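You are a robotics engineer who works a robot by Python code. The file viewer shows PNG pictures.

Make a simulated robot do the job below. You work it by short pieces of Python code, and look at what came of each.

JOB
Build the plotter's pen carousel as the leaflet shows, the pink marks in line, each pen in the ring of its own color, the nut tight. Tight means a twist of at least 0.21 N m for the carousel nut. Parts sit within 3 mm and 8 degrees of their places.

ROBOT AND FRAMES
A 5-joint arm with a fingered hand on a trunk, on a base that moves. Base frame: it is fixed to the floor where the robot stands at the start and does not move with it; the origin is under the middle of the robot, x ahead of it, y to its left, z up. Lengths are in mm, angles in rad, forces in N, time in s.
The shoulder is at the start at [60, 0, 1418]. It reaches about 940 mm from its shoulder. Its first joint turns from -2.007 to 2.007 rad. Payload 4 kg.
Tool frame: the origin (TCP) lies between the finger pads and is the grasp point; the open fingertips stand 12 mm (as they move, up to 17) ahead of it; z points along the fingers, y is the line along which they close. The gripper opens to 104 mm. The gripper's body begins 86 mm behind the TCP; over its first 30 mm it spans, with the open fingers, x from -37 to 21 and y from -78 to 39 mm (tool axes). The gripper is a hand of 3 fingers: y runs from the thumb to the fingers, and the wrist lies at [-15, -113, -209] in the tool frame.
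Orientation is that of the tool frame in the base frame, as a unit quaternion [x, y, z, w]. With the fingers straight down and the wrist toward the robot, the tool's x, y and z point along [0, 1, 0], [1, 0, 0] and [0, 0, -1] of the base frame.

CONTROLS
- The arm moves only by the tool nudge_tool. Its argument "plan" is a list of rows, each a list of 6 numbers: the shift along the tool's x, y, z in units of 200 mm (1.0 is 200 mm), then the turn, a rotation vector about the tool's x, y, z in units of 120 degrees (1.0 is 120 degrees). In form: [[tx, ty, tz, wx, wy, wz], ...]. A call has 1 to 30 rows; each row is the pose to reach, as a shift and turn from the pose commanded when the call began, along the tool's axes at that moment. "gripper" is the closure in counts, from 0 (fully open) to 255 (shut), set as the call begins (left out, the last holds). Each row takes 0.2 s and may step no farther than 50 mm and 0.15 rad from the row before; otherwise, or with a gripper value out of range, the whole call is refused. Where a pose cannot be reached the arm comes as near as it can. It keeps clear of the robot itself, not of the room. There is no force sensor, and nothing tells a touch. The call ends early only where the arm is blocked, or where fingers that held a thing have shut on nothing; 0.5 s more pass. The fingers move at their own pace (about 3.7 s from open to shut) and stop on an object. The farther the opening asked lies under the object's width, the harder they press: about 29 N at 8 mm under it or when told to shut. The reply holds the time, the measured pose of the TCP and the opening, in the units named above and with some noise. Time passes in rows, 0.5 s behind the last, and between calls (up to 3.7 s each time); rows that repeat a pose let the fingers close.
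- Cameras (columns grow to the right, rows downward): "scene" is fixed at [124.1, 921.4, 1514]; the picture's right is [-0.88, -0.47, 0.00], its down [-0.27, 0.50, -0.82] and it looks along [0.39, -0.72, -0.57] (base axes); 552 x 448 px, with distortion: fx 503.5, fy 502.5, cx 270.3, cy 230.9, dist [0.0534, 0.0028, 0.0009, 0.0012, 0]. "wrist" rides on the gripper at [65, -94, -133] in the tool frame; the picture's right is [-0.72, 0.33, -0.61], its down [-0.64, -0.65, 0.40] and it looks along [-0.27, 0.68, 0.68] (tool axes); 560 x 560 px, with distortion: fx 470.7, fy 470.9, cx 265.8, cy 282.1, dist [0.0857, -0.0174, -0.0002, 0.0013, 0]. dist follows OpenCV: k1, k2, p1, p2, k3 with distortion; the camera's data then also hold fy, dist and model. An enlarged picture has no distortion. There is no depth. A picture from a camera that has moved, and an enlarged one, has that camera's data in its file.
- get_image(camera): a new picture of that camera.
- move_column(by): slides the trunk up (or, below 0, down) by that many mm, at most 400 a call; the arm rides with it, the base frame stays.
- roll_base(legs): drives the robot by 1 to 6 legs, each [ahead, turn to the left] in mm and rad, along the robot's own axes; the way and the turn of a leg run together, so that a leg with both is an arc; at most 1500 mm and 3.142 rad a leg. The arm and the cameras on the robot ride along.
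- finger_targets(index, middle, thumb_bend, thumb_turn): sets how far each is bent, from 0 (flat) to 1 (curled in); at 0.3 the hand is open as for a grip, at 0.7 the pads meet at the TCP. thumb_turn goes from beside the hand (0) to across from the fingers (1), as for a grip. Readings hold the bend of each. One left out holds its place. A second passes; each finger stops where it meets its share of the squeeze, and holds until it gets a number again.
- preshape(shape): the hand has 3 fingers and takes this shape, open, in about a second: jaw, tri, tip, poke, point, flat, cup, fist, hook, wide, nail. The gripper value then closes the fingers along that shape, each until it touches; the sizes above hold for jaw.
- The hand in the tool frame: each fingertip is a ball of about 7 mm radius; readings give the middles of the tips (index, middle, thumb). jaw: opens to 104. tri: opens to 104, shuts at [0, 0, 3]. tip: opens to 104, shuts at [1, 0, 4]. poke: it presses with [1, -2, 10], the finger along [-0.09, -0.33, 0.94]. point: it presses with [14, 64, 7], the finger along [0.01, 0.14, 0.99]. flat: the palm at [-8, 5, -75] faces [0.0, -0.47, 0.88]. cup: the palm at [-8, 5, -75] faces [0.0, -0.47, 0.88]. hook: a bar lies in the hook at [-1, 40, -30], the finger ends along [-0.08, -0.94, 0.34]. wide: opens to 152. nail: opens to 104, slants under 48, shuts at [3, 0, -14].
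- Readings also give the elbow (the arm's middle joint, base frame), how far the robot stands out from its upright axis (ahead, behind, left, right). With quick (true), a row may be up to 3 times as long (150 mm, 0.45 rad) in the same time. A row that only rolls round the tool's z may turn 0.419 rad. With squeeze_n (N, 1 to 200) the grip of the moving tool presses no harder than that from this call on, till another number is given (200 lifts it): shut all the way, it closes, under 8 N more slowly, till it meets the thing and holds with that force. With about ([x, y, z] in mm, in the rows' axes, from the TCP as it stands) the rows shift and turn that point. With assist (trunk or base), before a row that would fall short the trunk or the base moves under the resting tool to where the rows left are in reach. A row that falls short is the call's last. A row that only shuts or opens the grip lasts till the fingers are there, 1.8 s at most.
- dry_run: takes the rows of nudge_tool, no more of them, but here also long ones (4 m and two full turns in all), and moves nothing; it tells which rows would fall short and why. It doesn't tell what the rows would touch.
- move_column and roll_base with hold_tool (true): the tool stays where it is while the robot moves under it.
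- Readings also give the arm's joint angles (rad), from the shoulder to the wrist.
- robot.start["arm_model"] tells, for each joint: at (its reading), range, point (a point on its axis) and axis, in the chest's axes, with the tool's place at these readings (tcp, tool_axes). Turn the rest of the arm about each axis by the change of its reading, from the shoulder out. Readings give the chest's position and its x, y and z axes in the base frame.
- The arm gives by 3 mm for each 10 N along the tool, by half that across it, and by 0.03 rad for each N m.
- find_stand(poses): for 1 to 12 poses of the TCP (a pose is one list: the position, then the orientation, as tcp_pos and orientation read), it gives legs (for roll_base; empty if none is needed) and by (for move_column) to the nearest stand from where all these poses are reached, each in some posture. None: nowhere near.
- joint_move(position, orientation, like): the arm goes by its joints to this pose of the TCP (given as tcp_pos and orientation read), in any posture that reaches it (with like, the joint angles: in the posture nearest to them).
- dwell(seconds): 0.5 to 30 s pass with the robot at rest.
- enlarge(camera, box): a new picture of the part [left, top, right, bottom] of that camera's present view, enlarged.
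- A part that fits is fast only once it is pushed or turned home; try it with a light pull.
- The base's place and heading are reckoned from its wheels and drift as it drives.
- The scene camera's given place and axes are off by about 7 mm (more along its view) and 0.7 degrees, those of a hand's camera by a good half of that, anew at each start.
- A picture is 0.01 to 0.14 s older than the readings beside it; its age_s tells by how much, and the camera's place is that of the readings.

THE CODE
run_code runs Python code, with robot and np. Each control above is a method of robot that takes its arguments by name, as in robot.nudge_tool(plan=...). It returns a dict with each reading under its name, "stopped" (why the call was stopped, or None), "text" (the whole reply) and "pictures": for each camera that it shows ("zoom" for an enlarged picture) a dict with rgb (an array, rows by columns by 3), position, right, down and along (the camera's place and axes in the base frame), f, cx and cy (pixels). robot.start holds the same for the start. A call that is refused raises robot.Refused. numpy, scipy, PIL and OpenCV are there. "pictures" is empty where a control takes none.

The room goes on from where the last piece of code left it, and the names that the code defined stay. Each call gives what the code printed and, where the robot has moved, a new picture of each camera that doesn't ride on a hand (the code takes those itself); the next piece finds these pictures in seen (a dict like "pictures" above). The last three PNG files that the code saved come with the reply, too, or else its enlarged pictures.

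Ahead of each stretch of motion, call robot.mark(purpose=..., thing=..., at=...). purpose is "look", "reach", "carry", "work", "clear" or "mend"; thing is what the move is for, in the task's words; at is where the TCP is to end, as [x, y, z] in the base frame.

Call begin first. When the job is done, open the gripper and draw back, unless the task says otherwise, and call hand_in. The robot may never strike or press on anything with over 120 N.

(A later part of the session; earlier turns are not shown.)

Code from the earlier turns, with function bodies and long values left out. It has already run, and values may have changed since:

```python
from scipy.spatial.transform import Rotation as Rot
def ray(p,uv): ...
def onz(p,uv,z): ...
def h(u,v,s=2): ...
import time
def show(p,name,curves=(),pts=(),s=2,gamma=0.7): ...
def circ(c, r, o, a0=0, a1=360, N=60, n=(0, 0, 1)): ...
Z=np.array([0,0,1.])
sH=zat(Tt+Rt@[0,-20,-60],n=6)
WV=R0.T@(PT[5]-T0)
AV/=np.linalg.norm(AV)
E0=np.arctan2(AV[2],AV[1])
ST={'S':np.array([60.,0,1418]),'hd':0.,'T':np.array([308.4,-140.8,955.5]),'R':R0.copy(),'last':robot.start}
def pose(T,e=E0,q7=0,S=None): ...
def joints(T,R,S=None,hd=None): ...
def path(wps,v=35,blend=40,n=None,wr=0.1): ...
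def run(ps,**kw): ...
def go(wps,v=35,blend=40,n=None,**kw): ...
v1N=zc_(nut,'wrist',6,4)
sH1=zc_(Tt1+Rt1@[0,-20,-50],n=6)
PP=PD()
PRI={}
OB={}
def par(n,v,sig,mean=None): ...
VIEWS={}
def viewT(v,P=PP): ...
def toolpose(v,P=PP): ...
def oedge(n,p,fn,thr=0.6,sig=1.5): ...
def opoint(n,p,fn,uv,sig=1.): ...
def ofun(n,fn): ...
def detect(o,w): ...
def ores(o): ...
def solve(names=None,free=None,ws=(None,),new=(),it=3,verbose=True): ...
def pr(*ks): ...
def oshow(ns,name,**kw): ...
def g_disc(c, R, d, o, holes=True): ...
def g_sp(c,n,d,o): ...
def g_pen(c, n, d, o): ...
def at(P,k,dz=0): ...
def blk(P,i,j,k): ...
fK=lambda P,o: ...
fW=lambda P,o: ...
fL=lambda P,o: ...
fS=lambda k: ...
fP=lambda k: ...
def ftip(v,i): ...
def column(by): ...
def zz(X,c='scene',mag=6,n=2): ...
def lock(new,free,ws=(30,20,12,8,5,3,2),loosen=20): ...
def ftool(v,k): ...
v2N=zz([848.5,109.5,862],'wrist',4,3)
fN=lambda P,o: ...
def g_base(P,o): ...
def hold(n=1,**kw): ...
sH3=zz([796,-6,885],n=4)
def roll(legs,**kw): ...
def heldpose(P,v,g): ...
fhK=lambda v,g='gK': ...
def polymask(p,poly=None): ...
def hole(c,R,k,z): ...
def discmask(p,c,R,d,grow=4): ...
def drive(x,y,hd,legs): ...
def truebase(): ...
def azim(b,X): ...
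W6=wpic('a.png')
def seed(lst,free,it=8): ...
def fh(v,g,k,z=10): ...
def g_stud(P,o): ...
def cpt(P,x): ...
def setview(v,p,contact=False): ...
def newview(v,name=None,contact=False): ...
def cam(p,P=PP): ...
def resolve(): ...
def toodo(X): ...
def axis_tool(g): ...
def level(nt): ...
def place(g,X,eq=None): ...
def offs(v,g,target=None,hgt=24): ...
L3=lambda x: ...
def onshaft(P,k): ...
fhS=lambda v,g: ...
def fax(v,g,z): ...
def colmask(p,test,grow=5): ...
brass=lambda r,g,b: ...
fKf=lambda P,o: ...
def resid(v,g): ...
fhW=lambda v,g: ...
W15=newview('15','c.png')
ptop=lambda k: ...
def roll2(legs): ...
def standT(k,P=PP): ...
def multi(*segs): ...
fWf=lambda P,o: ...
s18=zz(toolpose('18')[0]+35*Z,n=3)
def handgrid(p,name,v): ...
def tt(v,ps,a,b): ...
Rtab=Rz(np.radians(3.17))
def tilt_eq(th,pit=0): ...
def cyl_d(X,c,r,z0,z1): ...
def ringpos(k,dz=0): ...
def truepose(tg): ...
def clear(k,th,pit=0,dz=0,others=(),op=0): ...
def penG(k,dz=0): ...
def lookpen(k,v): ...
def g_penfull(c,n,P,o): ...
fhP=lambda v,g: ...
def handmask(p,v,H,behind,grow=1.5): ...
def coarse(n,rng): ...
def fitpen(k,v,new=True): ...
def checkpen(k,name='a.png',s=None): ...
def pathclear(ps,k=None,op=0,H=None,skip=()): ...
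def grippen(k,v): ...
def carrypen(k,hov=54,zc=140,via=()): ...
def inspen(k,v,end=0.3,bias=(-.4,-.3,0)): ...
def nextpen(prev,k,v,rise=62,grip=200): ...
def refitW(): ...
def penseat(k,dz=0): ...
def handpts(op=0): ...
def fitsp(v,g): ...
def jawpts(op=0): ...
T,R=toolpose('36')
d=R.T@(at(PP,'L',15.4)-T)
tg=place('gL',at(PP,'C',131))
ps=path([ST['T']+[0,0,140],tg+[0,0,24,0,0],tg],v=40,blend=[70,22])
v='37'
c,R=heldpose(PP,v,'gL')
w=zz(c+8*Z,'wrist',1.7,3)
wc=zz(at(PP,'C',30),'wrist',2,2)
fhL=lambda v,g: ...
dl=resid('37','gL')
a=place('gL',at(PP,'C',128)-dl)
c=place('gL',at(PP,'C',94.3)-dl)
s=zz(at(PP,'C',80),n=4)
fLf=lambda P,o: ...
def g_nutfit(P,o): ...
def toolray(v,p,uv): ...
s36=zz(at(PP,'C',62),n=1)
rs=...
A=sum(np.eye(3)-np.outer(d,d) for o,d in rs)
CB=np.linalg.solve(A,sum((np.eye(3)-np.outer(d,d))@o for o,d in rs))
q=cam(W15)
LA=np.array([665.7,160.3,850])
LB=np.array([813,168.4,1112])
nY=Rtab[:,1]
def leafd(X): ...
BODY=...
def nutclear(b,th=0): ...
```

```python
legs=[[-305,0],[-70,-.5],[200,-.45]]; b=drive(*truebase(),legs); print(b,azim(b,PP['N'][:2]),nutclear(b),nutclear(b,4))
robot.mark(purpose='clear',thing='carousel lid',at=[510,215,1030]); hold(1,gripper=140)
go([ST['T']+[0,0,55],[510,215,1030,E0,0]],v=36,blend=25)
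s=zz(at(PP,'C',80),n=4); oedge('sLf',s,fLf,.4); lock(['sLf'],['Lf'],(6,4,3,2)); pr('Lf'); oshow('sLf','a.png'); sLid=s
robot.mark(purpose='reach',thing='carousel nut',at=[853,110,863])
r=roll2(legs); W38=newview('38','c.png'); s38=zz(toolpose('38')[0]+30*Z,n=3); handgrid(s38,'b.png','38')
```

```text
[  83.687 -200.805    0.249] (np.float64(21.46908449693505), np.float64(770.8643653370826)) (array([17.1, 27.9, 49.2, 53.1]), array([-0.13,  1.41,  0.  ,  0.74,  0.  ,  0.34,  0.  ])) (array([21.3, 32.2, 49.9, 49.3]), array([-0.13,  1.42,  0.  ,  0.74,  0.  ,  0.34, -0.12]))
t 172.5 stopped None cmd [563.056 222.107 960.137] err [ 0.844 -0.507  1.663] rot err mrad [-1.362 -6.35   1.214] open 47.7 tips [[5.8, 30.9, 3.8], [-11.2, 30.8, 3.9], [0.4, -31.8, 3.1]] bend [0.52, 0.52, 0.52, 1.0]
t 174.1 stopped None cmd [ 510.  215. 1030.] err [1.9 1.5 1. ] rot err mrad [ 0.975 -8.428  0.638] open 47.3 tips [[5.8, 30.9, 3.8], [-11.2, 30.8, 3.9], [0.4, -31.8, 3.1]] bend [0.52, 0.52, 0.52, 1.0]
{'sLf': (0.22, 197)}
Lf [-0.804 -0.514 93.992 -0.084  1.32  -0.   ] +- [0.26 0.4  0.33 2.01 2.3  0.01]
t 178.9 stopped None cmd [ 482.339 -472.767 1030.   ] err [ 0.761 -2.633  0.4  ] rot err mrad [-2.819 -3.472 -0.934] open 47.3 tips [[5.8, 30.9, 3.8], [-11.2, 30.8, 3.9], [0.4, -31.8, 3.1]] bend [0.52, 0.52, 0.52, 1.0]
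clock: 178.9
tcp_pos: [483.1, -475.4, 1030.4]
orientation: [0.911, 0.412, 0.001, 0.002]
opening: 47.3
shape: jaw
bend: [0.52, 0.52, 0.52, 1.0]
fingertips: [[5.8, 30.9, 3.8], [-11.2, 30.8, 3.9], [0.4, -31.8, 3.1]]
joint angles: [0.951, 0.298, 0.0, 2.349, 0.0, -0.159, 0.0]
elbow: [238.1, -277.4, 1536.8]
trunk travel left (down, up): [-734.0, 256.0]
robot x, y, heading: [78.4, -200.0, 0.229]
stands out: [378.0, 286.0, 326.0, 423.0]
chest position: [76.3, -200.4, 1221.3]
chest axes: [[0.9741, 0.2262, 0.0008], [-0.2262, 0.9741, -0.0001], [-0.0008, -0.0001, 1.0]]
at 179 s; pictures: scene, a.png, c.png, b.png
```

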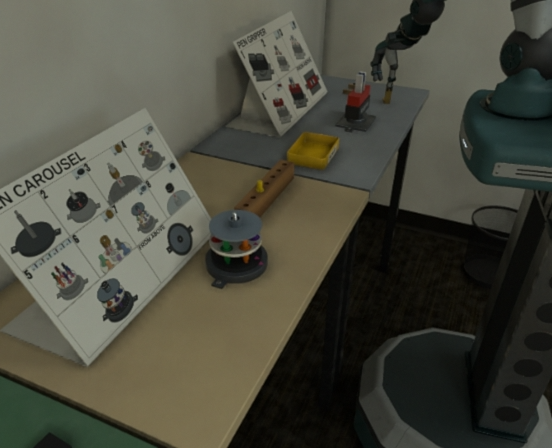

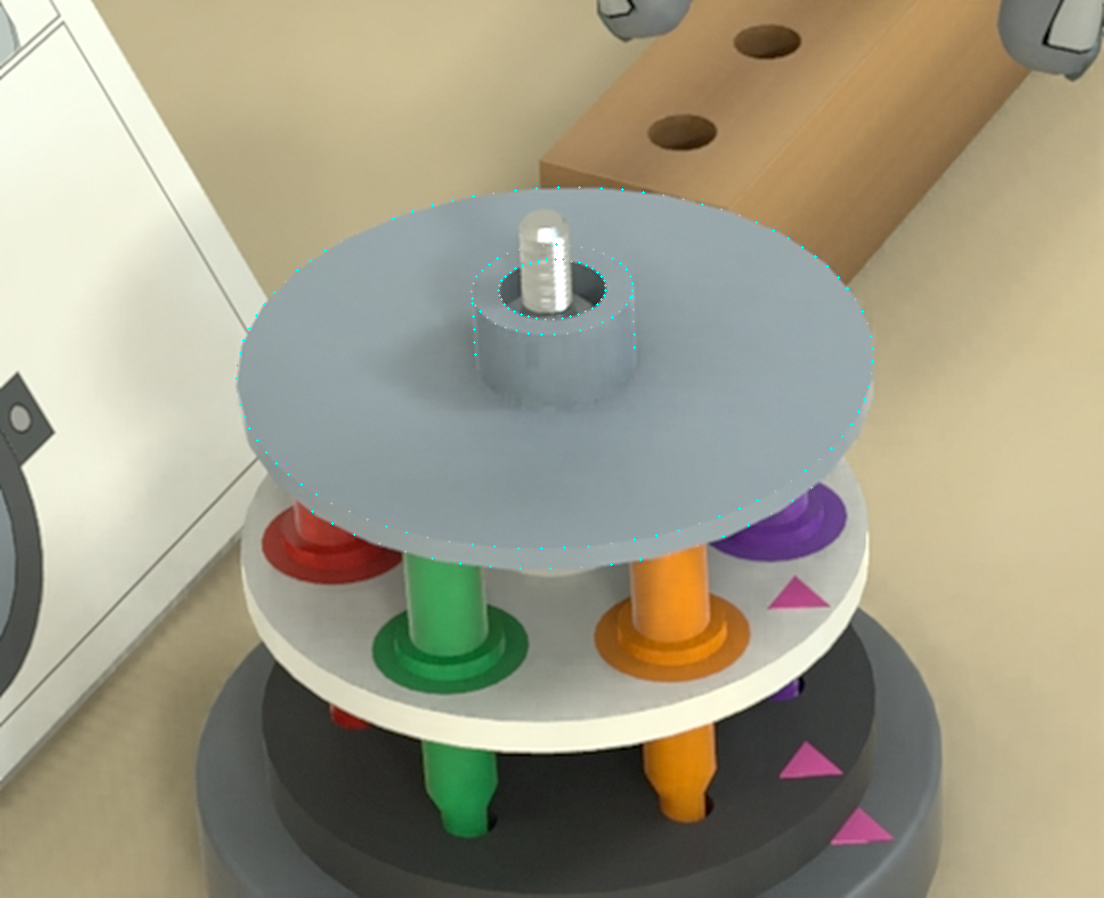

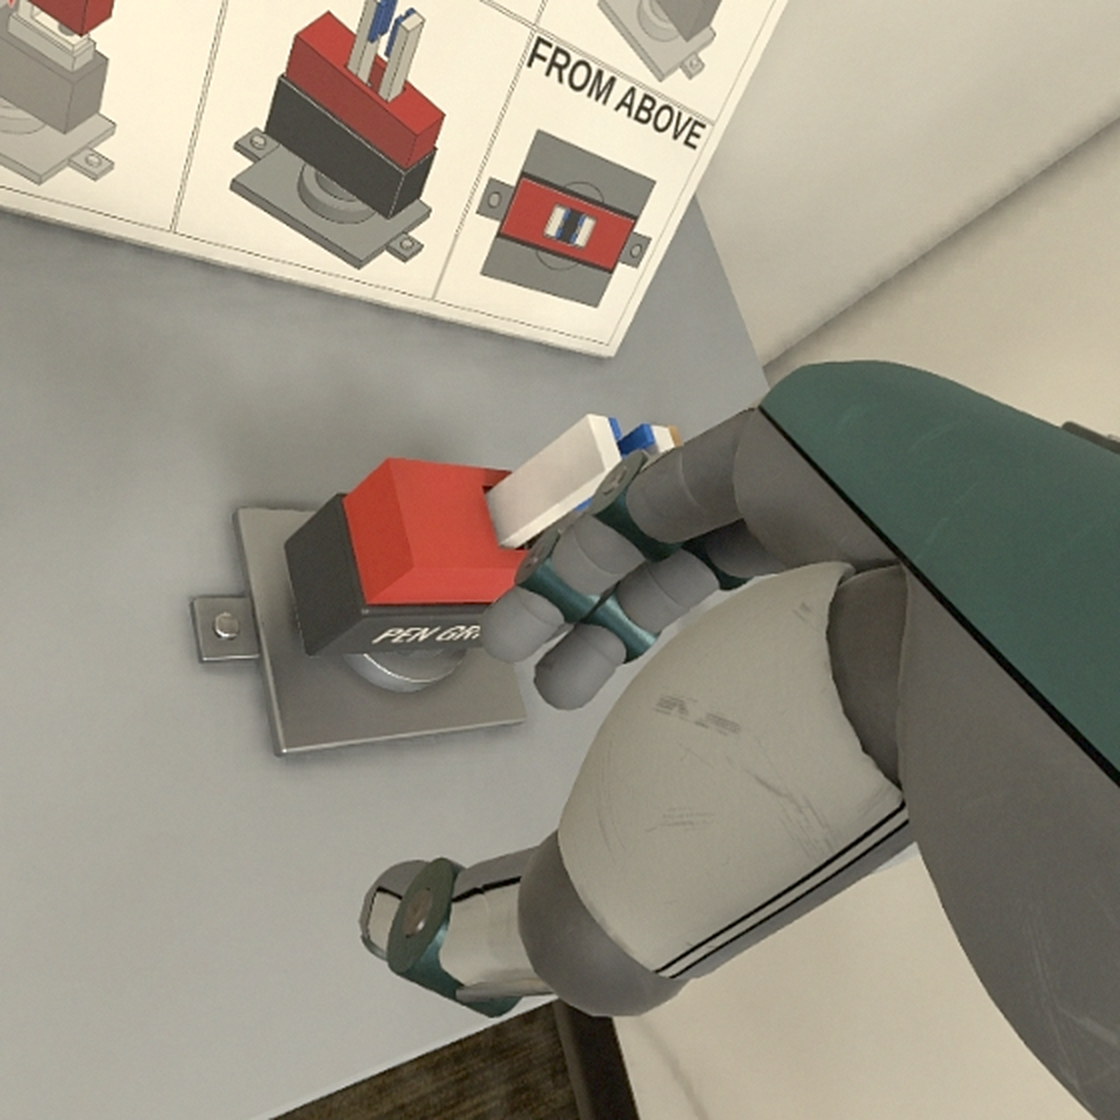

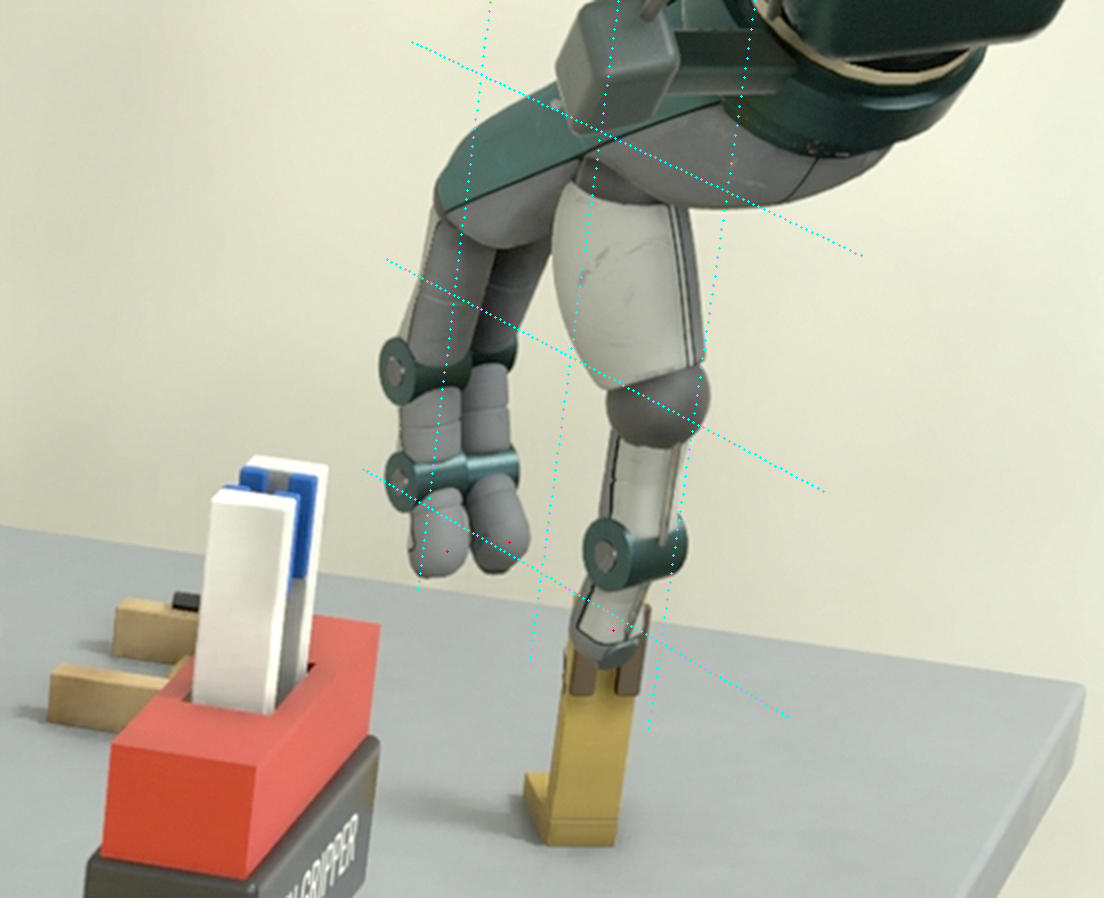

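```python
def leafclear(ps):
    Rs,ts=standT(ST['stand']); return np.round([(leafd((T+BODY[:,:3]@R.T)@Rs.T+ts)-BODY[:,3]).min() for T,R in ps])
ps=path([np.r_[toodo([810,45,935]),E0,0]],v=44); print(leafclear(ps)); pathclear(ps,H=jawpts(14)); run(ps,gripper=125)
W39=newview('39','c.png'); s39=zz(toolpose('39')[0]+50*Z,n=3); handgrid(s39,'b.png','39'); v39=zz(at(PP,'N',10),'wrist',3,3); oedge('39N',v39,g_nutfit,.4,3); oshow('39N','a.png')
```

```text
[577. 555. 522. 488. 456. 423. 389. 356. 320. 279. 240. 202. 167. 137. 117. 107.]
{}
t 182.6 stopped None cmd [804.156  23.732 934.858] err [ 3.544 -3.732  0.142] rot err mrad [ 0.399 -2.801 -2.223] open 52.0 tips [[6.0, 33.9, 4.5], [-11.0, 33.3, 4.0], [0.4, -34.0, 3.1]] bend [0.5, 0.5, 0.51, 1.0]
at 183 s; pictures: scene, c.png, b.png, a.png
```

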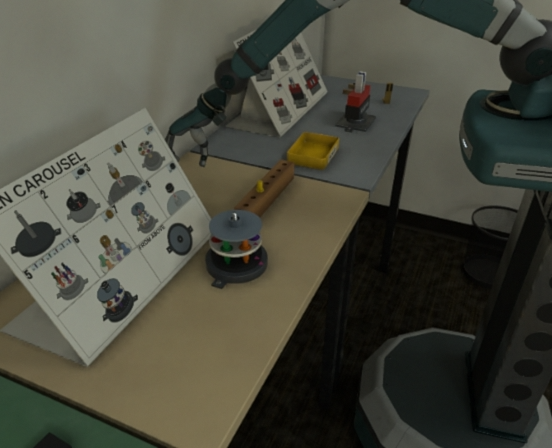

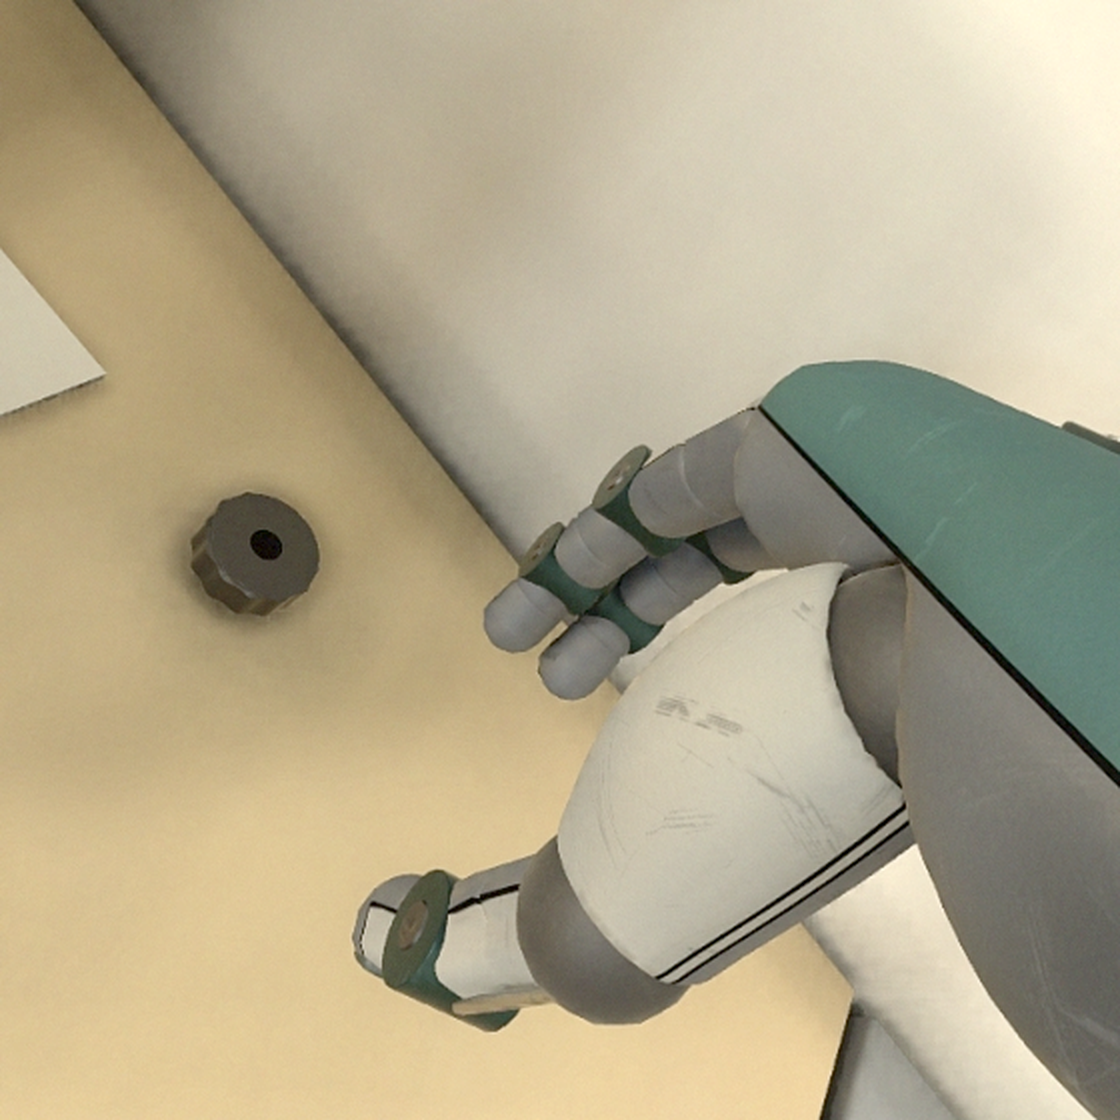

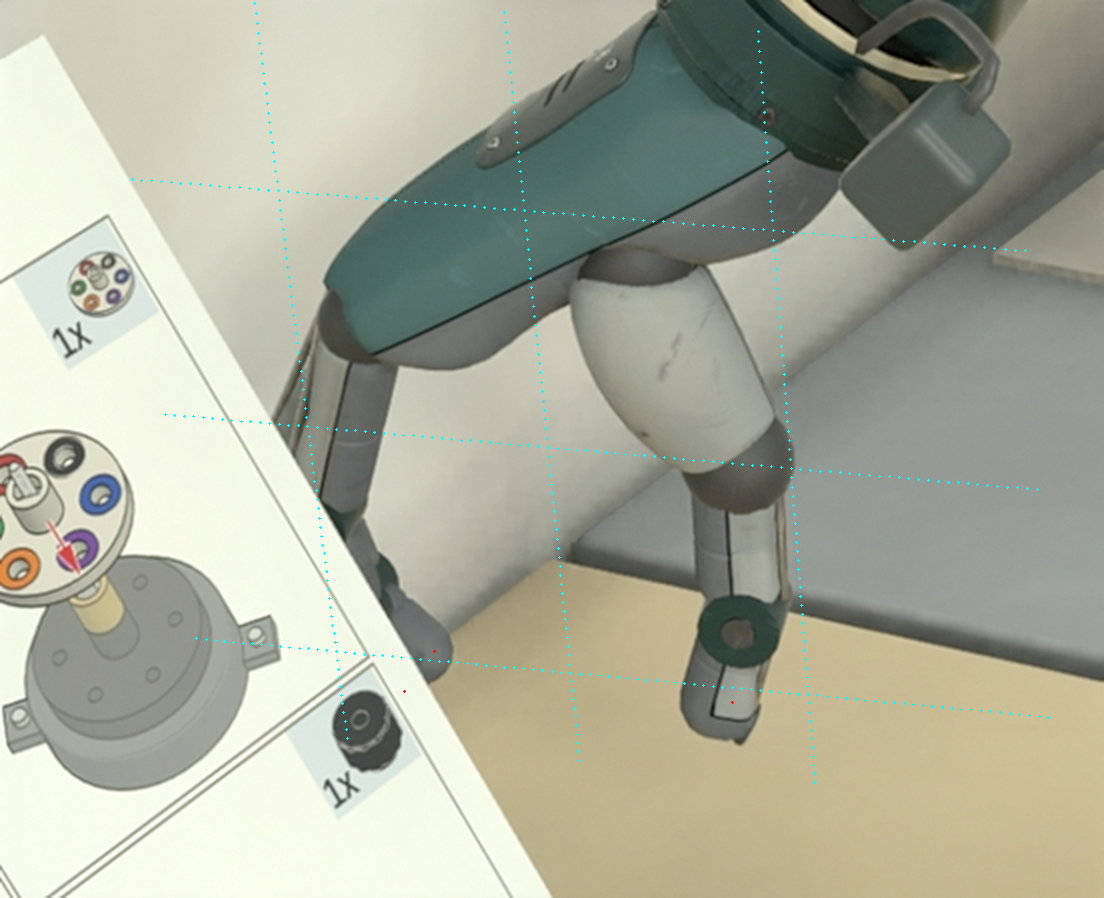

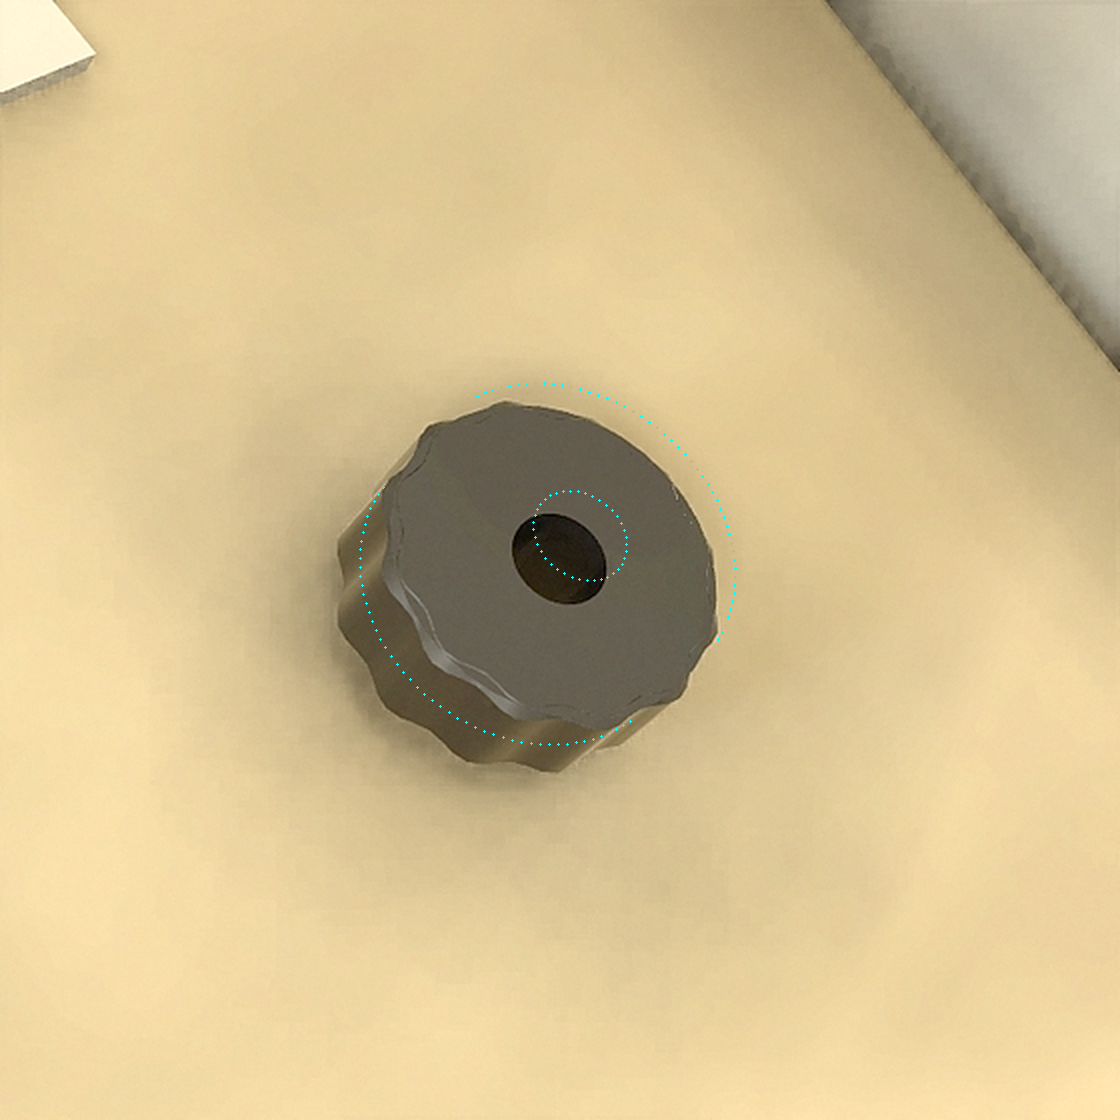

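```python
def sync(apply=True):
    key='fingertips at the last pose, as now bent (base frame)'; rng=np.random.default_rng(1); D=[];Y=[]
    for i in range(12):
        d=rng.normal(size=3); d*=1500/np.linalg.norm(d)
        for s in (1,-1):
            r=robot.dry_run(plan=[[*map(float,s*d/200),0,0,0]]); D.append(s*d); Y.append(np.mean(r[key],0))
    D=np.array(D);Y=np.array(Y); R=Rot.align_vectors(Y-Y.mean(0),D)[0].as_matrix(); T=Y.mean(0)-R@np.mean(ST['last']['fingertips'],0)
    print('resid',np.abs(Y-Y.mean(0)-D@R.T).max(),'dT',T-ST['T'],'dR',1000*Rot.from_matrix(R@ST['R'].T).as_rotvec()); return T,R
t0=time.time(); Tn,Rn=sync(); print(time.time()-t0); print(ST['last']['text'],ST['S'])
```

```text
resid 0.3816256788775263 dT [ 3.103 -3.408  1.039] dR [-3.585 -4.069 -2.493]
21.8820219039917
clock: 182.6
tcp_pos: [807.7, 20.0, 935.0]
orientation: [0.601, 0.799, 0.001, 0.001]
opening: 52.0
shape: jaw
bend: [0.5, 0.5, 0.51, 1.0]
fingertips: [[6.0, 33.9, 4.5], [-11.0, 33.3, 4.0], [0.4, -34.0, 3.1]]
joint angles: [-0.051, 1.025, 0.0, 1.318, 0.0, 0.15, -0.002]
elbow: [433.9, -102.6, 1363.3]
joints allow a turn about the tool's z of: [0.0, 0.0]
trunk travel left (down, up): [-734.0, 256.0]
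robot x, y, heading: [78.4, -200.0, 0.229]
stands out: [829.0, 286.0, 326.0, 326.0]
chest position: [77.9, -201.4, 1220.7]
chest axes: [[0.974, 0.2265, -0.0001], [-0.2265, 0.974, -0.0001], [0.0001, 0.0001, 1.0]] [ 133.967 -187.009 1218.   ]
at 183 s; pictures: scene
```

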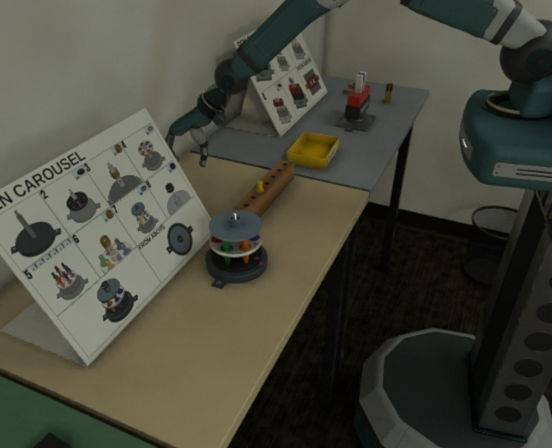

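```python
ST['T'],ST['R']=Tn,Rn; ST['S']=np.array([135.2,-187.4,1221.])
VIEWS['39']['cT'],VIEWS['39']['cR']=Tn.copy(),Rn.copy(); setview('39',W39); setview('38',W38,True)
fCB=lambda v:(lambda P:(lambda T,R:T+R@CB)(*toolpose(v,P)))
opoint('cb38',s38,fCB('38'),h(616,63),2); opoint('cb39',s39,fCB('39'),h(925,165),2); opoint('t38',s38,ftip('38',0),h(440,547),2)
seed([(v39,lambda P:at(P,'N',P['dN'][0]),(559,559))],['stand5'])
lock(['39N','cb38','cb39','t38'],['stand5','v38','v39'],(8,6,4),1); pr('stand5','v39'); print(truebase(),nutclear(truebase(),2))
tg=place([-1.8,0,0],at(PP,'N',13.2+26),eq=(E0,0)); ps=path([tg+[0,0,18,0,0],tg],v=28,blend=15); print(leafclear(ps),joints(*ps[-1])); assert leafclear(ps).min()>18; run(ps)
W40=newview('40'); v40=zz(at(PP,'N',10),'wrist',3,3); oedge('40N',v40,g_nutfit,.4,3); seed([coarse('40N',30)],['v40']); lock(['40N'],['v40'],(12,8,6,4),2); oshow('40N','a.png'); pr('v40')
T,R=toolpose('40'); print('nut in tool',R.T@(at(PP,'N',13.2)-T),R[:,2]); show(zz(T+R@CB,mag=4),'b.png')
```

```text
seed [ 0.003 -0.01 ]
{'39N': (0.27, 139), 'cb38': (0.74, 2), 'cb39': (1.52, 2), 't38': (0.72, 2)}
stand5 [11.791  9.385 19.995] +- [0.68 1.85 2.31]
v39 [-0.04   0.    -0.321 -0.39  -0.531 -0.174] +- [0.44 0.44 0.35 1.42 1.3  1.49]
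(np.float64(89.71029248339927), np.float64(-191.98245320844626), np.float64(0.24816544917263245)) (array([18.2, 29.2, 50.6, 50.9]), array([-0.12,  1.37,  0.  ,  0.83,  0.  ,  0.3 , -0.06]))
[99. 85. 62. 39. 28. 25.] [-0.12   1.309  0.     0.876  0.     0.31   0.   ]
t 184.2 stopped None cmd [846.275  86.779 889.178] err [ 0.625 -0.679 -1.378] rot err mrad [ 0.    -0.     1.587] open 52.0 tips [[6.0, 33.9, 4.5], [-11.0, 33.3, 4.0], [0.4, -34.0, 3.1]] bend [0.5, 0.5, 0.51, 1.0]
seed [-0.945 -1.375]
{'40N': (0.36, 137)}
v40 [-0.084  0.401 -0.232  0.225  0.41  -0.   ] +- [0.34 0.14 0.47 2.93 2.92 3.  ]
nut in tool [-2.342 -0.384 24.831] [-0.001 -0.001 -1.   ]
at 184 s; pictures: scene, a.png, b.png
```

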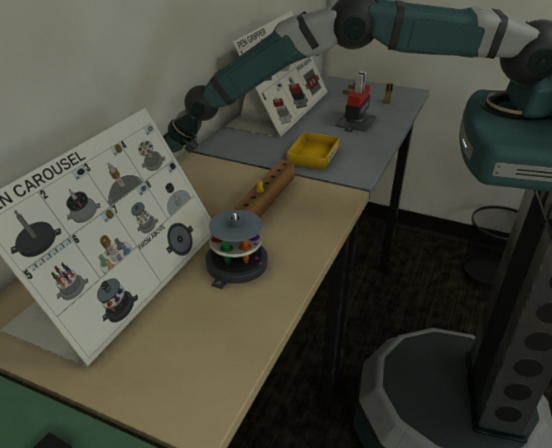

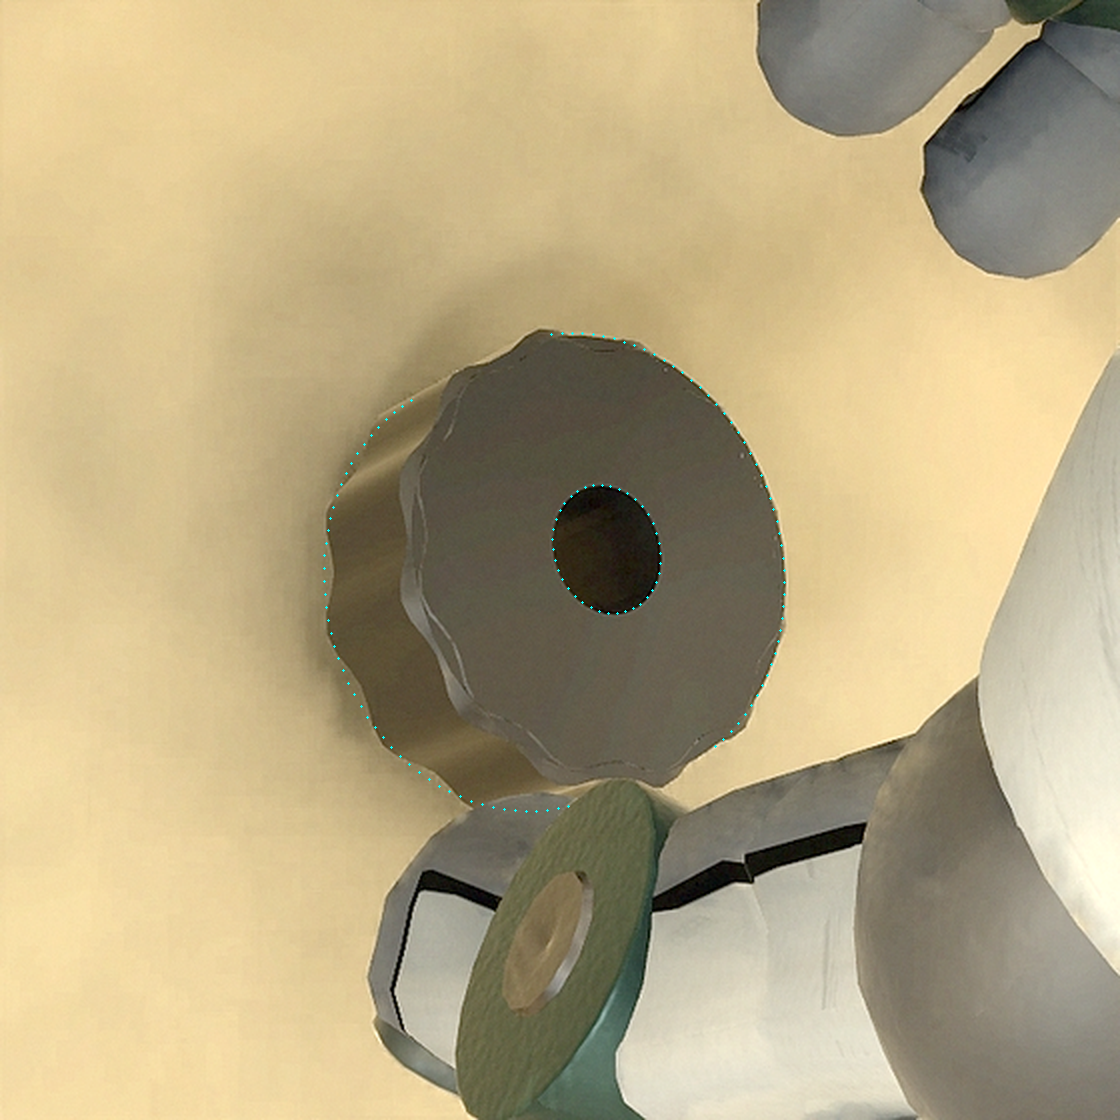

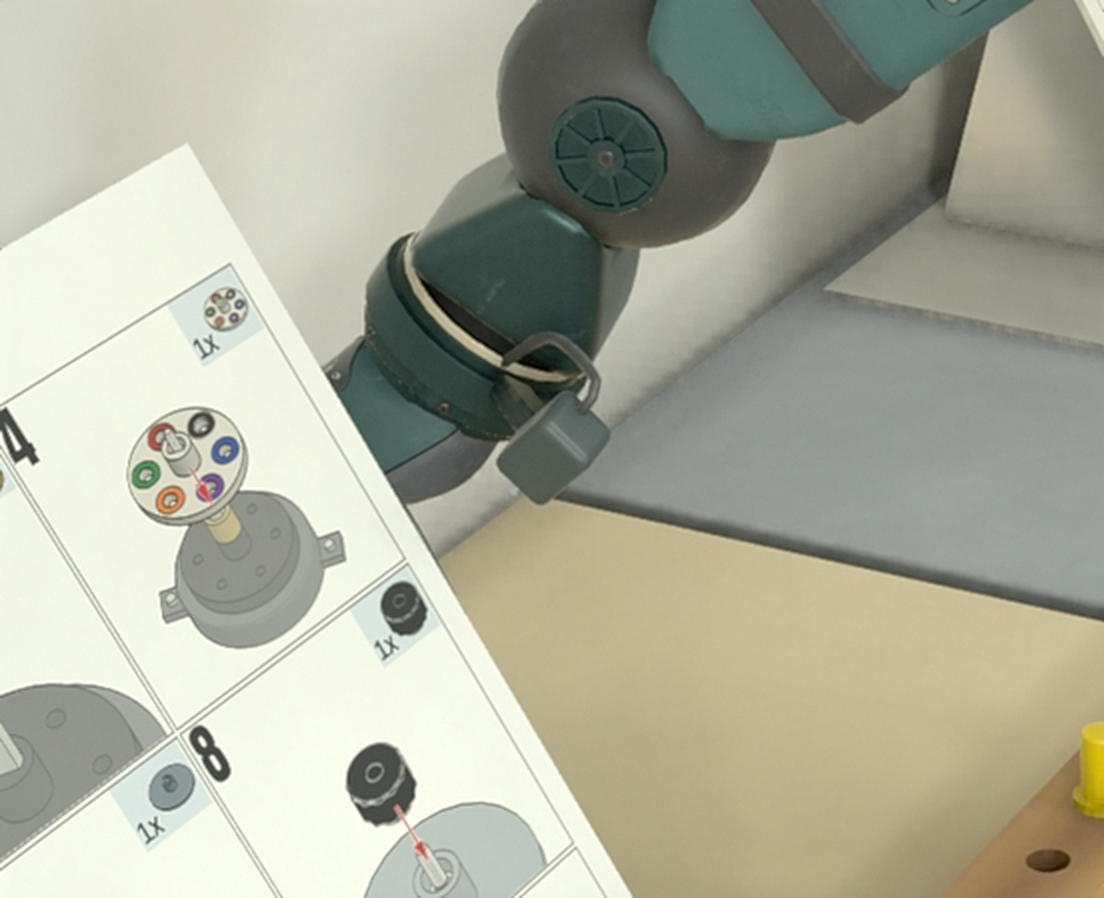

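```python
d=R.T@(at(PP,'N',13.0)-T); tg=ST['T']+ST['R']@(d+[1.6,.6,0])
ps=path([tg],v=16); print(leafclear(ps)); run(ps,gripper=150); hold(1,gripper=255,squeeze_n=13)
par('gN',[-2,-1,13.3,0,0,0],[3,3,2,60,60,.01])
tg=place('gN',at(PP,'C',131))
robot.mark(purpose='carry',thing='carousel nut',at=L3(tg-[0,0,10,0,0]))
ps=path([ST['T']+[0,0,45],toodo([700,70,1005]),tg+[0,0,22,0,0],tg],v=40,blend=[25,70,22]); print(leafclear(ps)); pathclear(ps,H=jawpts(3)); assert leafclear(ps).min()>14; run(ps)
def g_nut(c,n,P,o):
    d=P['dN2']; t=c+n*P['dN'][0]
    return [circ(t,P['dN'][1],o,N=50,n=n),circ(t-0.5*n,d[0],o,100,260,50,n),circ(c+n*d[1],d[0],o,-80,80,50,n)]
fhN=lambda v,g:(lambda P,o:(lambda c,R:g_nut(c,R[:,2],P,o))(*heldpose(P,v,g)))
v='41'; newview(v); c,R=heldpose(PP,v,'gN'); s41=zz(at(PP,'C',120),n=5); w41=zz(c+10*Z,'wrist',3,4); wc41=zz(at(PP,'C',80),'wrist',1.9,2); H=jawpts(3)
oedge('41L',wc41,fLf,.4,sig=2); OB['41L']['mask']=handmask(wc41,v,H,at(PP,'C',0),3); seed([coarse('41L',24)],['stand5']); lock(['41L','39N','40N','cb38','cb39'],['stand5','v41','v39','v40','v38'],(10,6,3,2),1)
oedge('s41',s41,fhN(v,'gN'),.4); oedge('41',w41,fhN(v,'gN'),.4,sig=3); OB['41']['mask']=handmask(w41,v,H[36:72],c); OB['s41']['mask']=handmask(s41,v,H,c+8*Z,1)
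seed([coarse('41',30),coarse('s41',14)],['gN']); lock(['41','s41'],['gN'],(10,6,4,3)); lock(['41','s41','41L'],['gN','v41'],(3,3),2); pr('gN','v41','stand5'); offs(v,'gN',hgt=16)
oshow('s41','a.png'); oshow('41','b.png'); oshow('41L','c.png')
```

```text
[24. 20. 17. 16.]
t 185.4 stopped None cmd [846.732  86.155 864.147] err [-0.632  0.645  0.753] rot err mrad [-1.689  1.13   1.   ] open 42.2 tips [[5.7, 29.1, 3.8], [-10.9, 28.5, 3.7], [-0.2, -29.3, 3.7]] bend [0.53, 0.54, 0.54, 1.0]
t 186.9 stopped None cmd [846.732  86.155 864.147] err [-0.732  0.545  0.753] rot err mrad [-1.689  1.13   1.   ] open 23.8 tips [[6.2, 19.5, 4.2], [-10.9, 17.6, 3.7], [0.2, -20.3, 2.6]] bend [0.61, 0.62, 0.6, 1.0]
[ 19.  30.  57.  60.  52.  52.  51.  54.  58.  77.  98. 119. 122. 117.]
{'stud': 14.1}
t 190.3 stopped None cmd [561.025 221.499 994.278] err [ 0.175 -0.199 -1.178] rot err mrad [-1.83   0.808  1.446] open 23.4 tips [[5.8, 17.2, 4.2], [-10.9, 17.4, 4.4], [1.1, -19.9, 3.3]] bend [0.61, 0.62, 0.6, 1.0]
seed [ 0.006 -0.013]
{'41L': (0.25, 132), '39N': (0.26, 130), '40N': (0.3, 130), 'cb38': (0.47, 2), 'cb39': (1.52, 2)}
seed [ 0.071  0.178 -0.098 -0.076]
{'41': (0.21, 108), 's41': (0.25, 131)}
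{'41': (0.23, 109), 's41': (0.25, 131), '41L': (0.27, 131)}
gN [ -1.114  -0.453  13.448 -36.534  10.974  -0.   ] +- [0.15 0.17 0.2  7.08 8.43 0.01]
v41 [ 0.154 -0.092 -0.602  0.092  0.386 -0.008] +- [0.13 0.12 0.18 2.41 2.38 3.  ]
stand5 [11.752  9.546 20.021] +- 0
bottom [  0.422   0.911 129.663] top [  0.15    1.478 145.65 ] axis [-0.017  0.035  0.999] yaw -139.803176641836
at 190 s; pictures: scene, a.png, b.png, c.png
```

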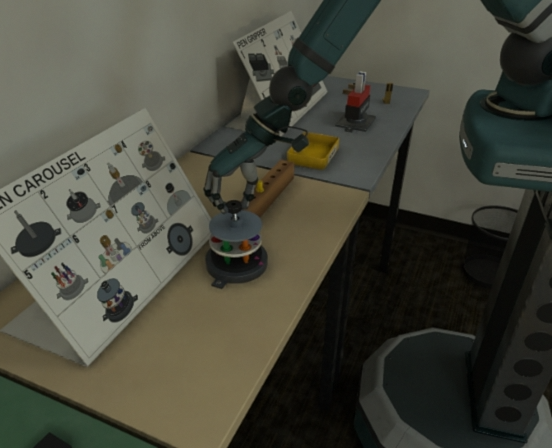

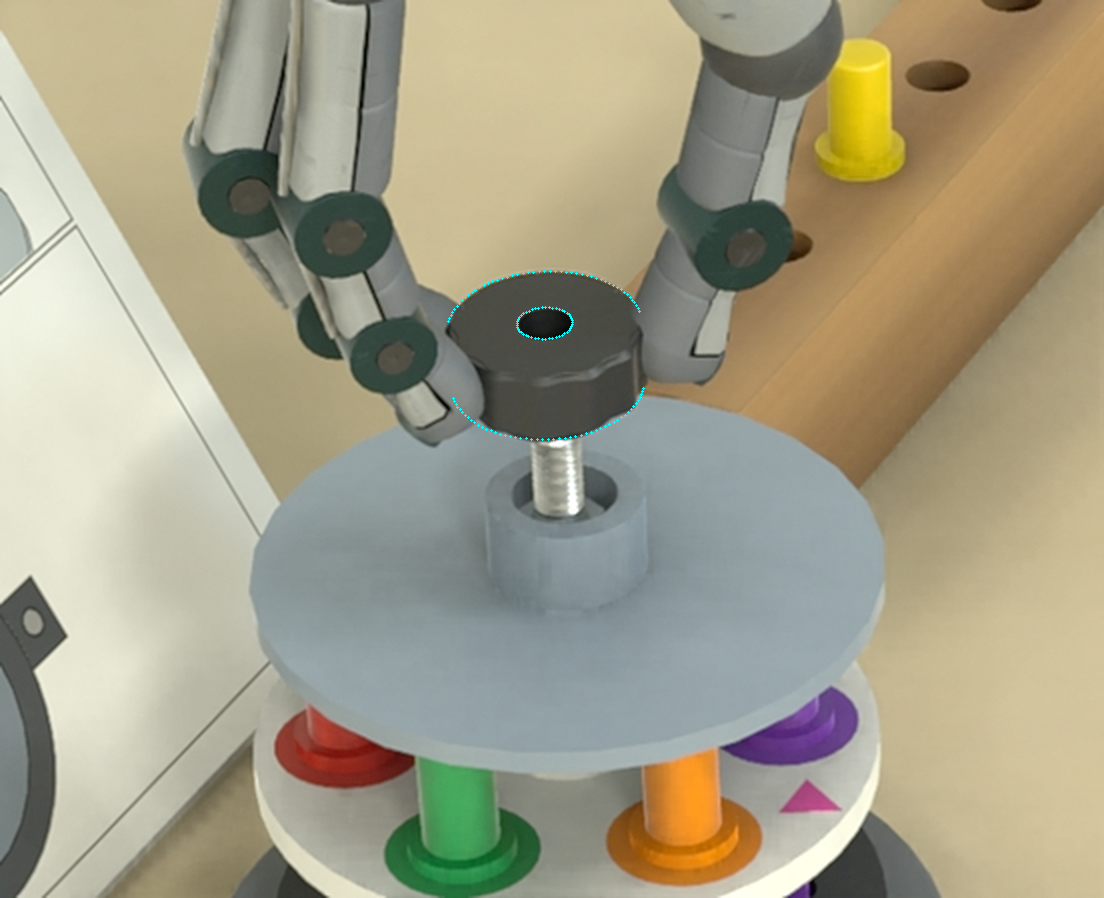

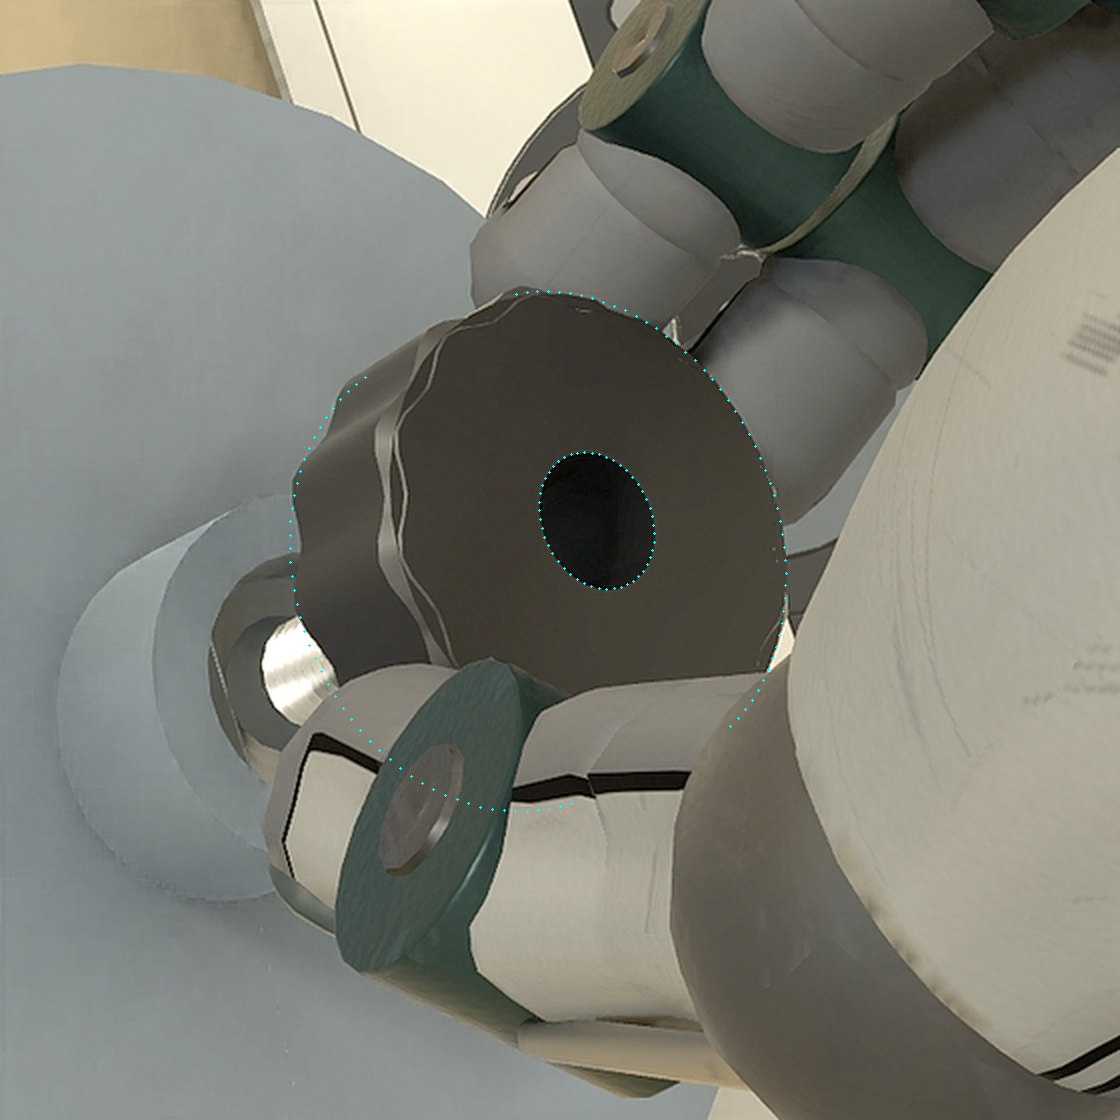

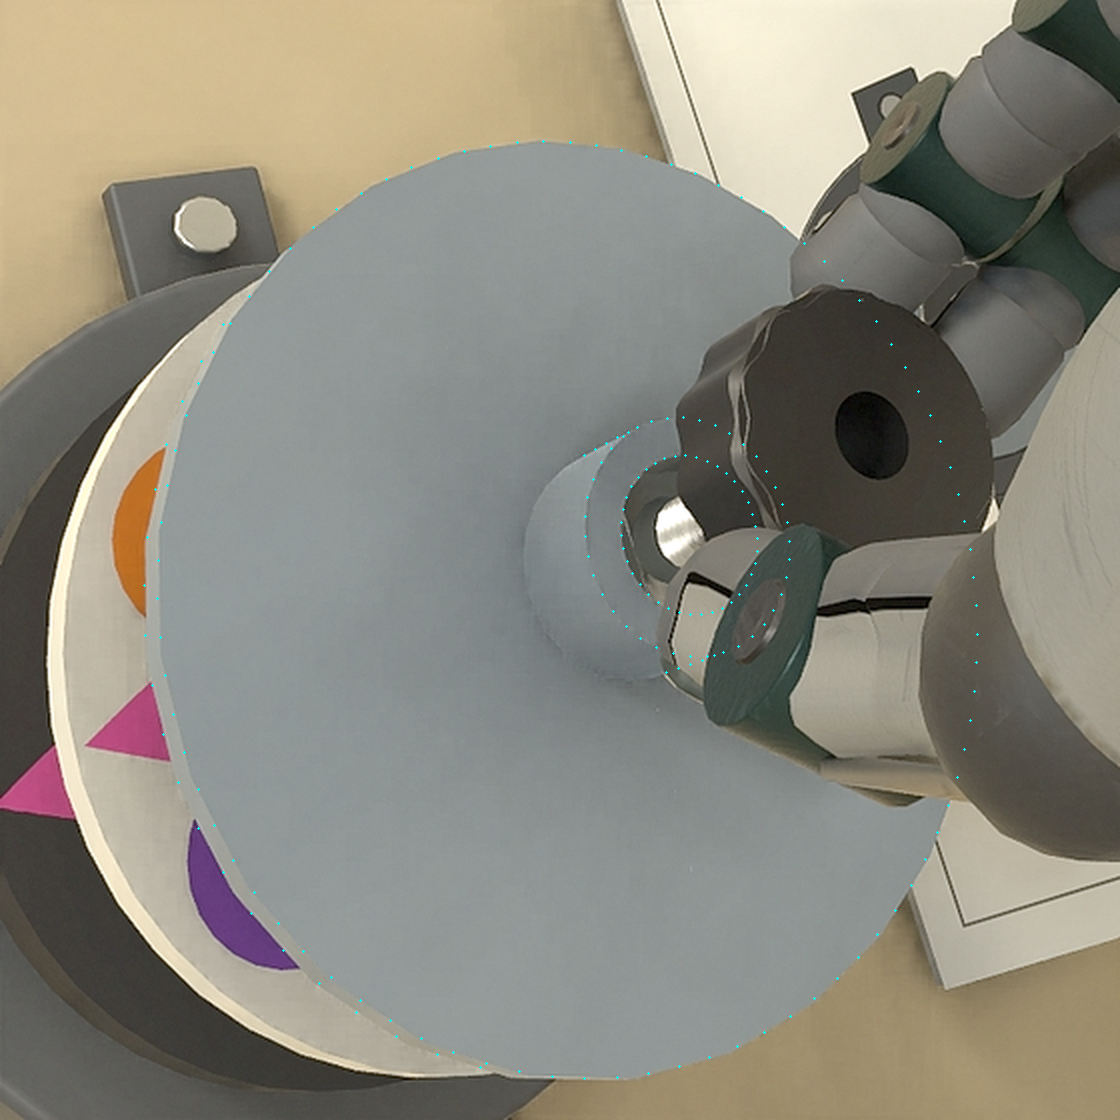

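```python
dlN=resid('41','gN'); eqN=level(axis_tool('gN')); gN0=PP['gN'][:3].copy()
def nutcmd(z,dxy=(0,0)): return place(gN0,at(PP,'C',z)-dlN+[*dxy,0],eqN)
run(multi(([nutcmd(128)],dict(n=2)),([nutcmd(120)],dict(v=3))))
def looknut(v,op=3,H=None,showw=True,lo=2):
    newview(v,contact=True); H=jawpts(op) if H is None else H; c=onshaft(PP,'Nf')[0]
    s=zz(at(PP,'C',110),n=5); w=zz(c+10*Z,'wrist',3,4); wc=zz(at(PP,'C',95),'wrist',1.7,2)
    oedge('nL',wc,fLf,.4,sig=2); OB['nL']['mask']=handmask(wc,v,H,at(PP,'C',0),3)&discmask(wc,c+4*Z,np.eye(3),[12,17]); oedge('sLf',s,fLf,.4); OB['sLf']['mask']=handmask(s,v,H,at(PP,'C',0),2)&discmask(s,c+4*Z,np.eye(3),[12,17])
    lock(['sLf'],['Lf'],(6,3,2)); lock(['nL'],['v'+v],(14,10,6,3,2),lo)
    fn=lambda P,o:(lambda c,R:g_nut(c,R[:,2],P,o))(*onshaft(P,'Nf'))
    oedge('ns',s,fn,.4); oedge('nw',w,fn,.4,sig=3); OB['nw']['mask']=handmask(w,v,H[36:72],c); OB['ns']['mask']=handmask(s,v,H,c+8*Z,1)
    seed([coarse('nw',36),coarse('ns',18)],['Nf']); lock(['ns','nw'],['Nf'],(10,6,4,3,3)); pr('Lf','Nf')
    T,R=toolpose(v); Rs,ts=standT(ST['stand']); print('tool - cmd',T-(Rs@ST['T']+ts),'rot',1000*Rot.from_matrix(R@(Rs@ST['R']).T).as_rotvec(),'nut in tool',R.T@(onshaft(PP,'Nf')[0]-T))
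    oshow('ns','a.png')
    if showw: oshow('nw','b.png')
    NP[v]=(s,w,wc,PP['Nf'].copy())
NP={}; PRI['Lf']=(np.array([0,0,94,0,0,0.]),np.array([.7,.7,.15,10,10,.01]))
par('Nf',[0,0,121,0,0,0],[2,2,20,80,80,.01]); looknut('42')
```

```text
t 191.9 stopped None cmd [560.842 220.142 984.651] err [-0.742  0.658  1.049] rot err mrad [-0.641  2.123  3.064] open 21.5 tips [[5.8, 17.2, 4.2], [-11.4, 18.0, 4.3], [-0.6, -20.0, 2.8]] bend [0.61, 0.62, 0.61, 1.0]
{'sLf': (0.24, 151)}
{'nL': (0.25, 98)}
seed [ 0.316 -0.012  0.492  0.52 ]
{'ns': (0.26, 133), 'nw': (0.26, 107)}
Lf [-0.777 -0.482 93.997 -0.792  0.808  0.   ] +- 0
Nf [  0.136   0.38  121.452  -0.239  -0.686  -0.   ] +- [0.13 0.12 0.09 7.73 7.48 0.01]
tool - cmd [0.545 0.321 0.498] rot [-2.334  1.042  1.459] nut in tool [-1.455 -0.359 13.673]
at 192 s; pictures: scene, a.png, b.png
```

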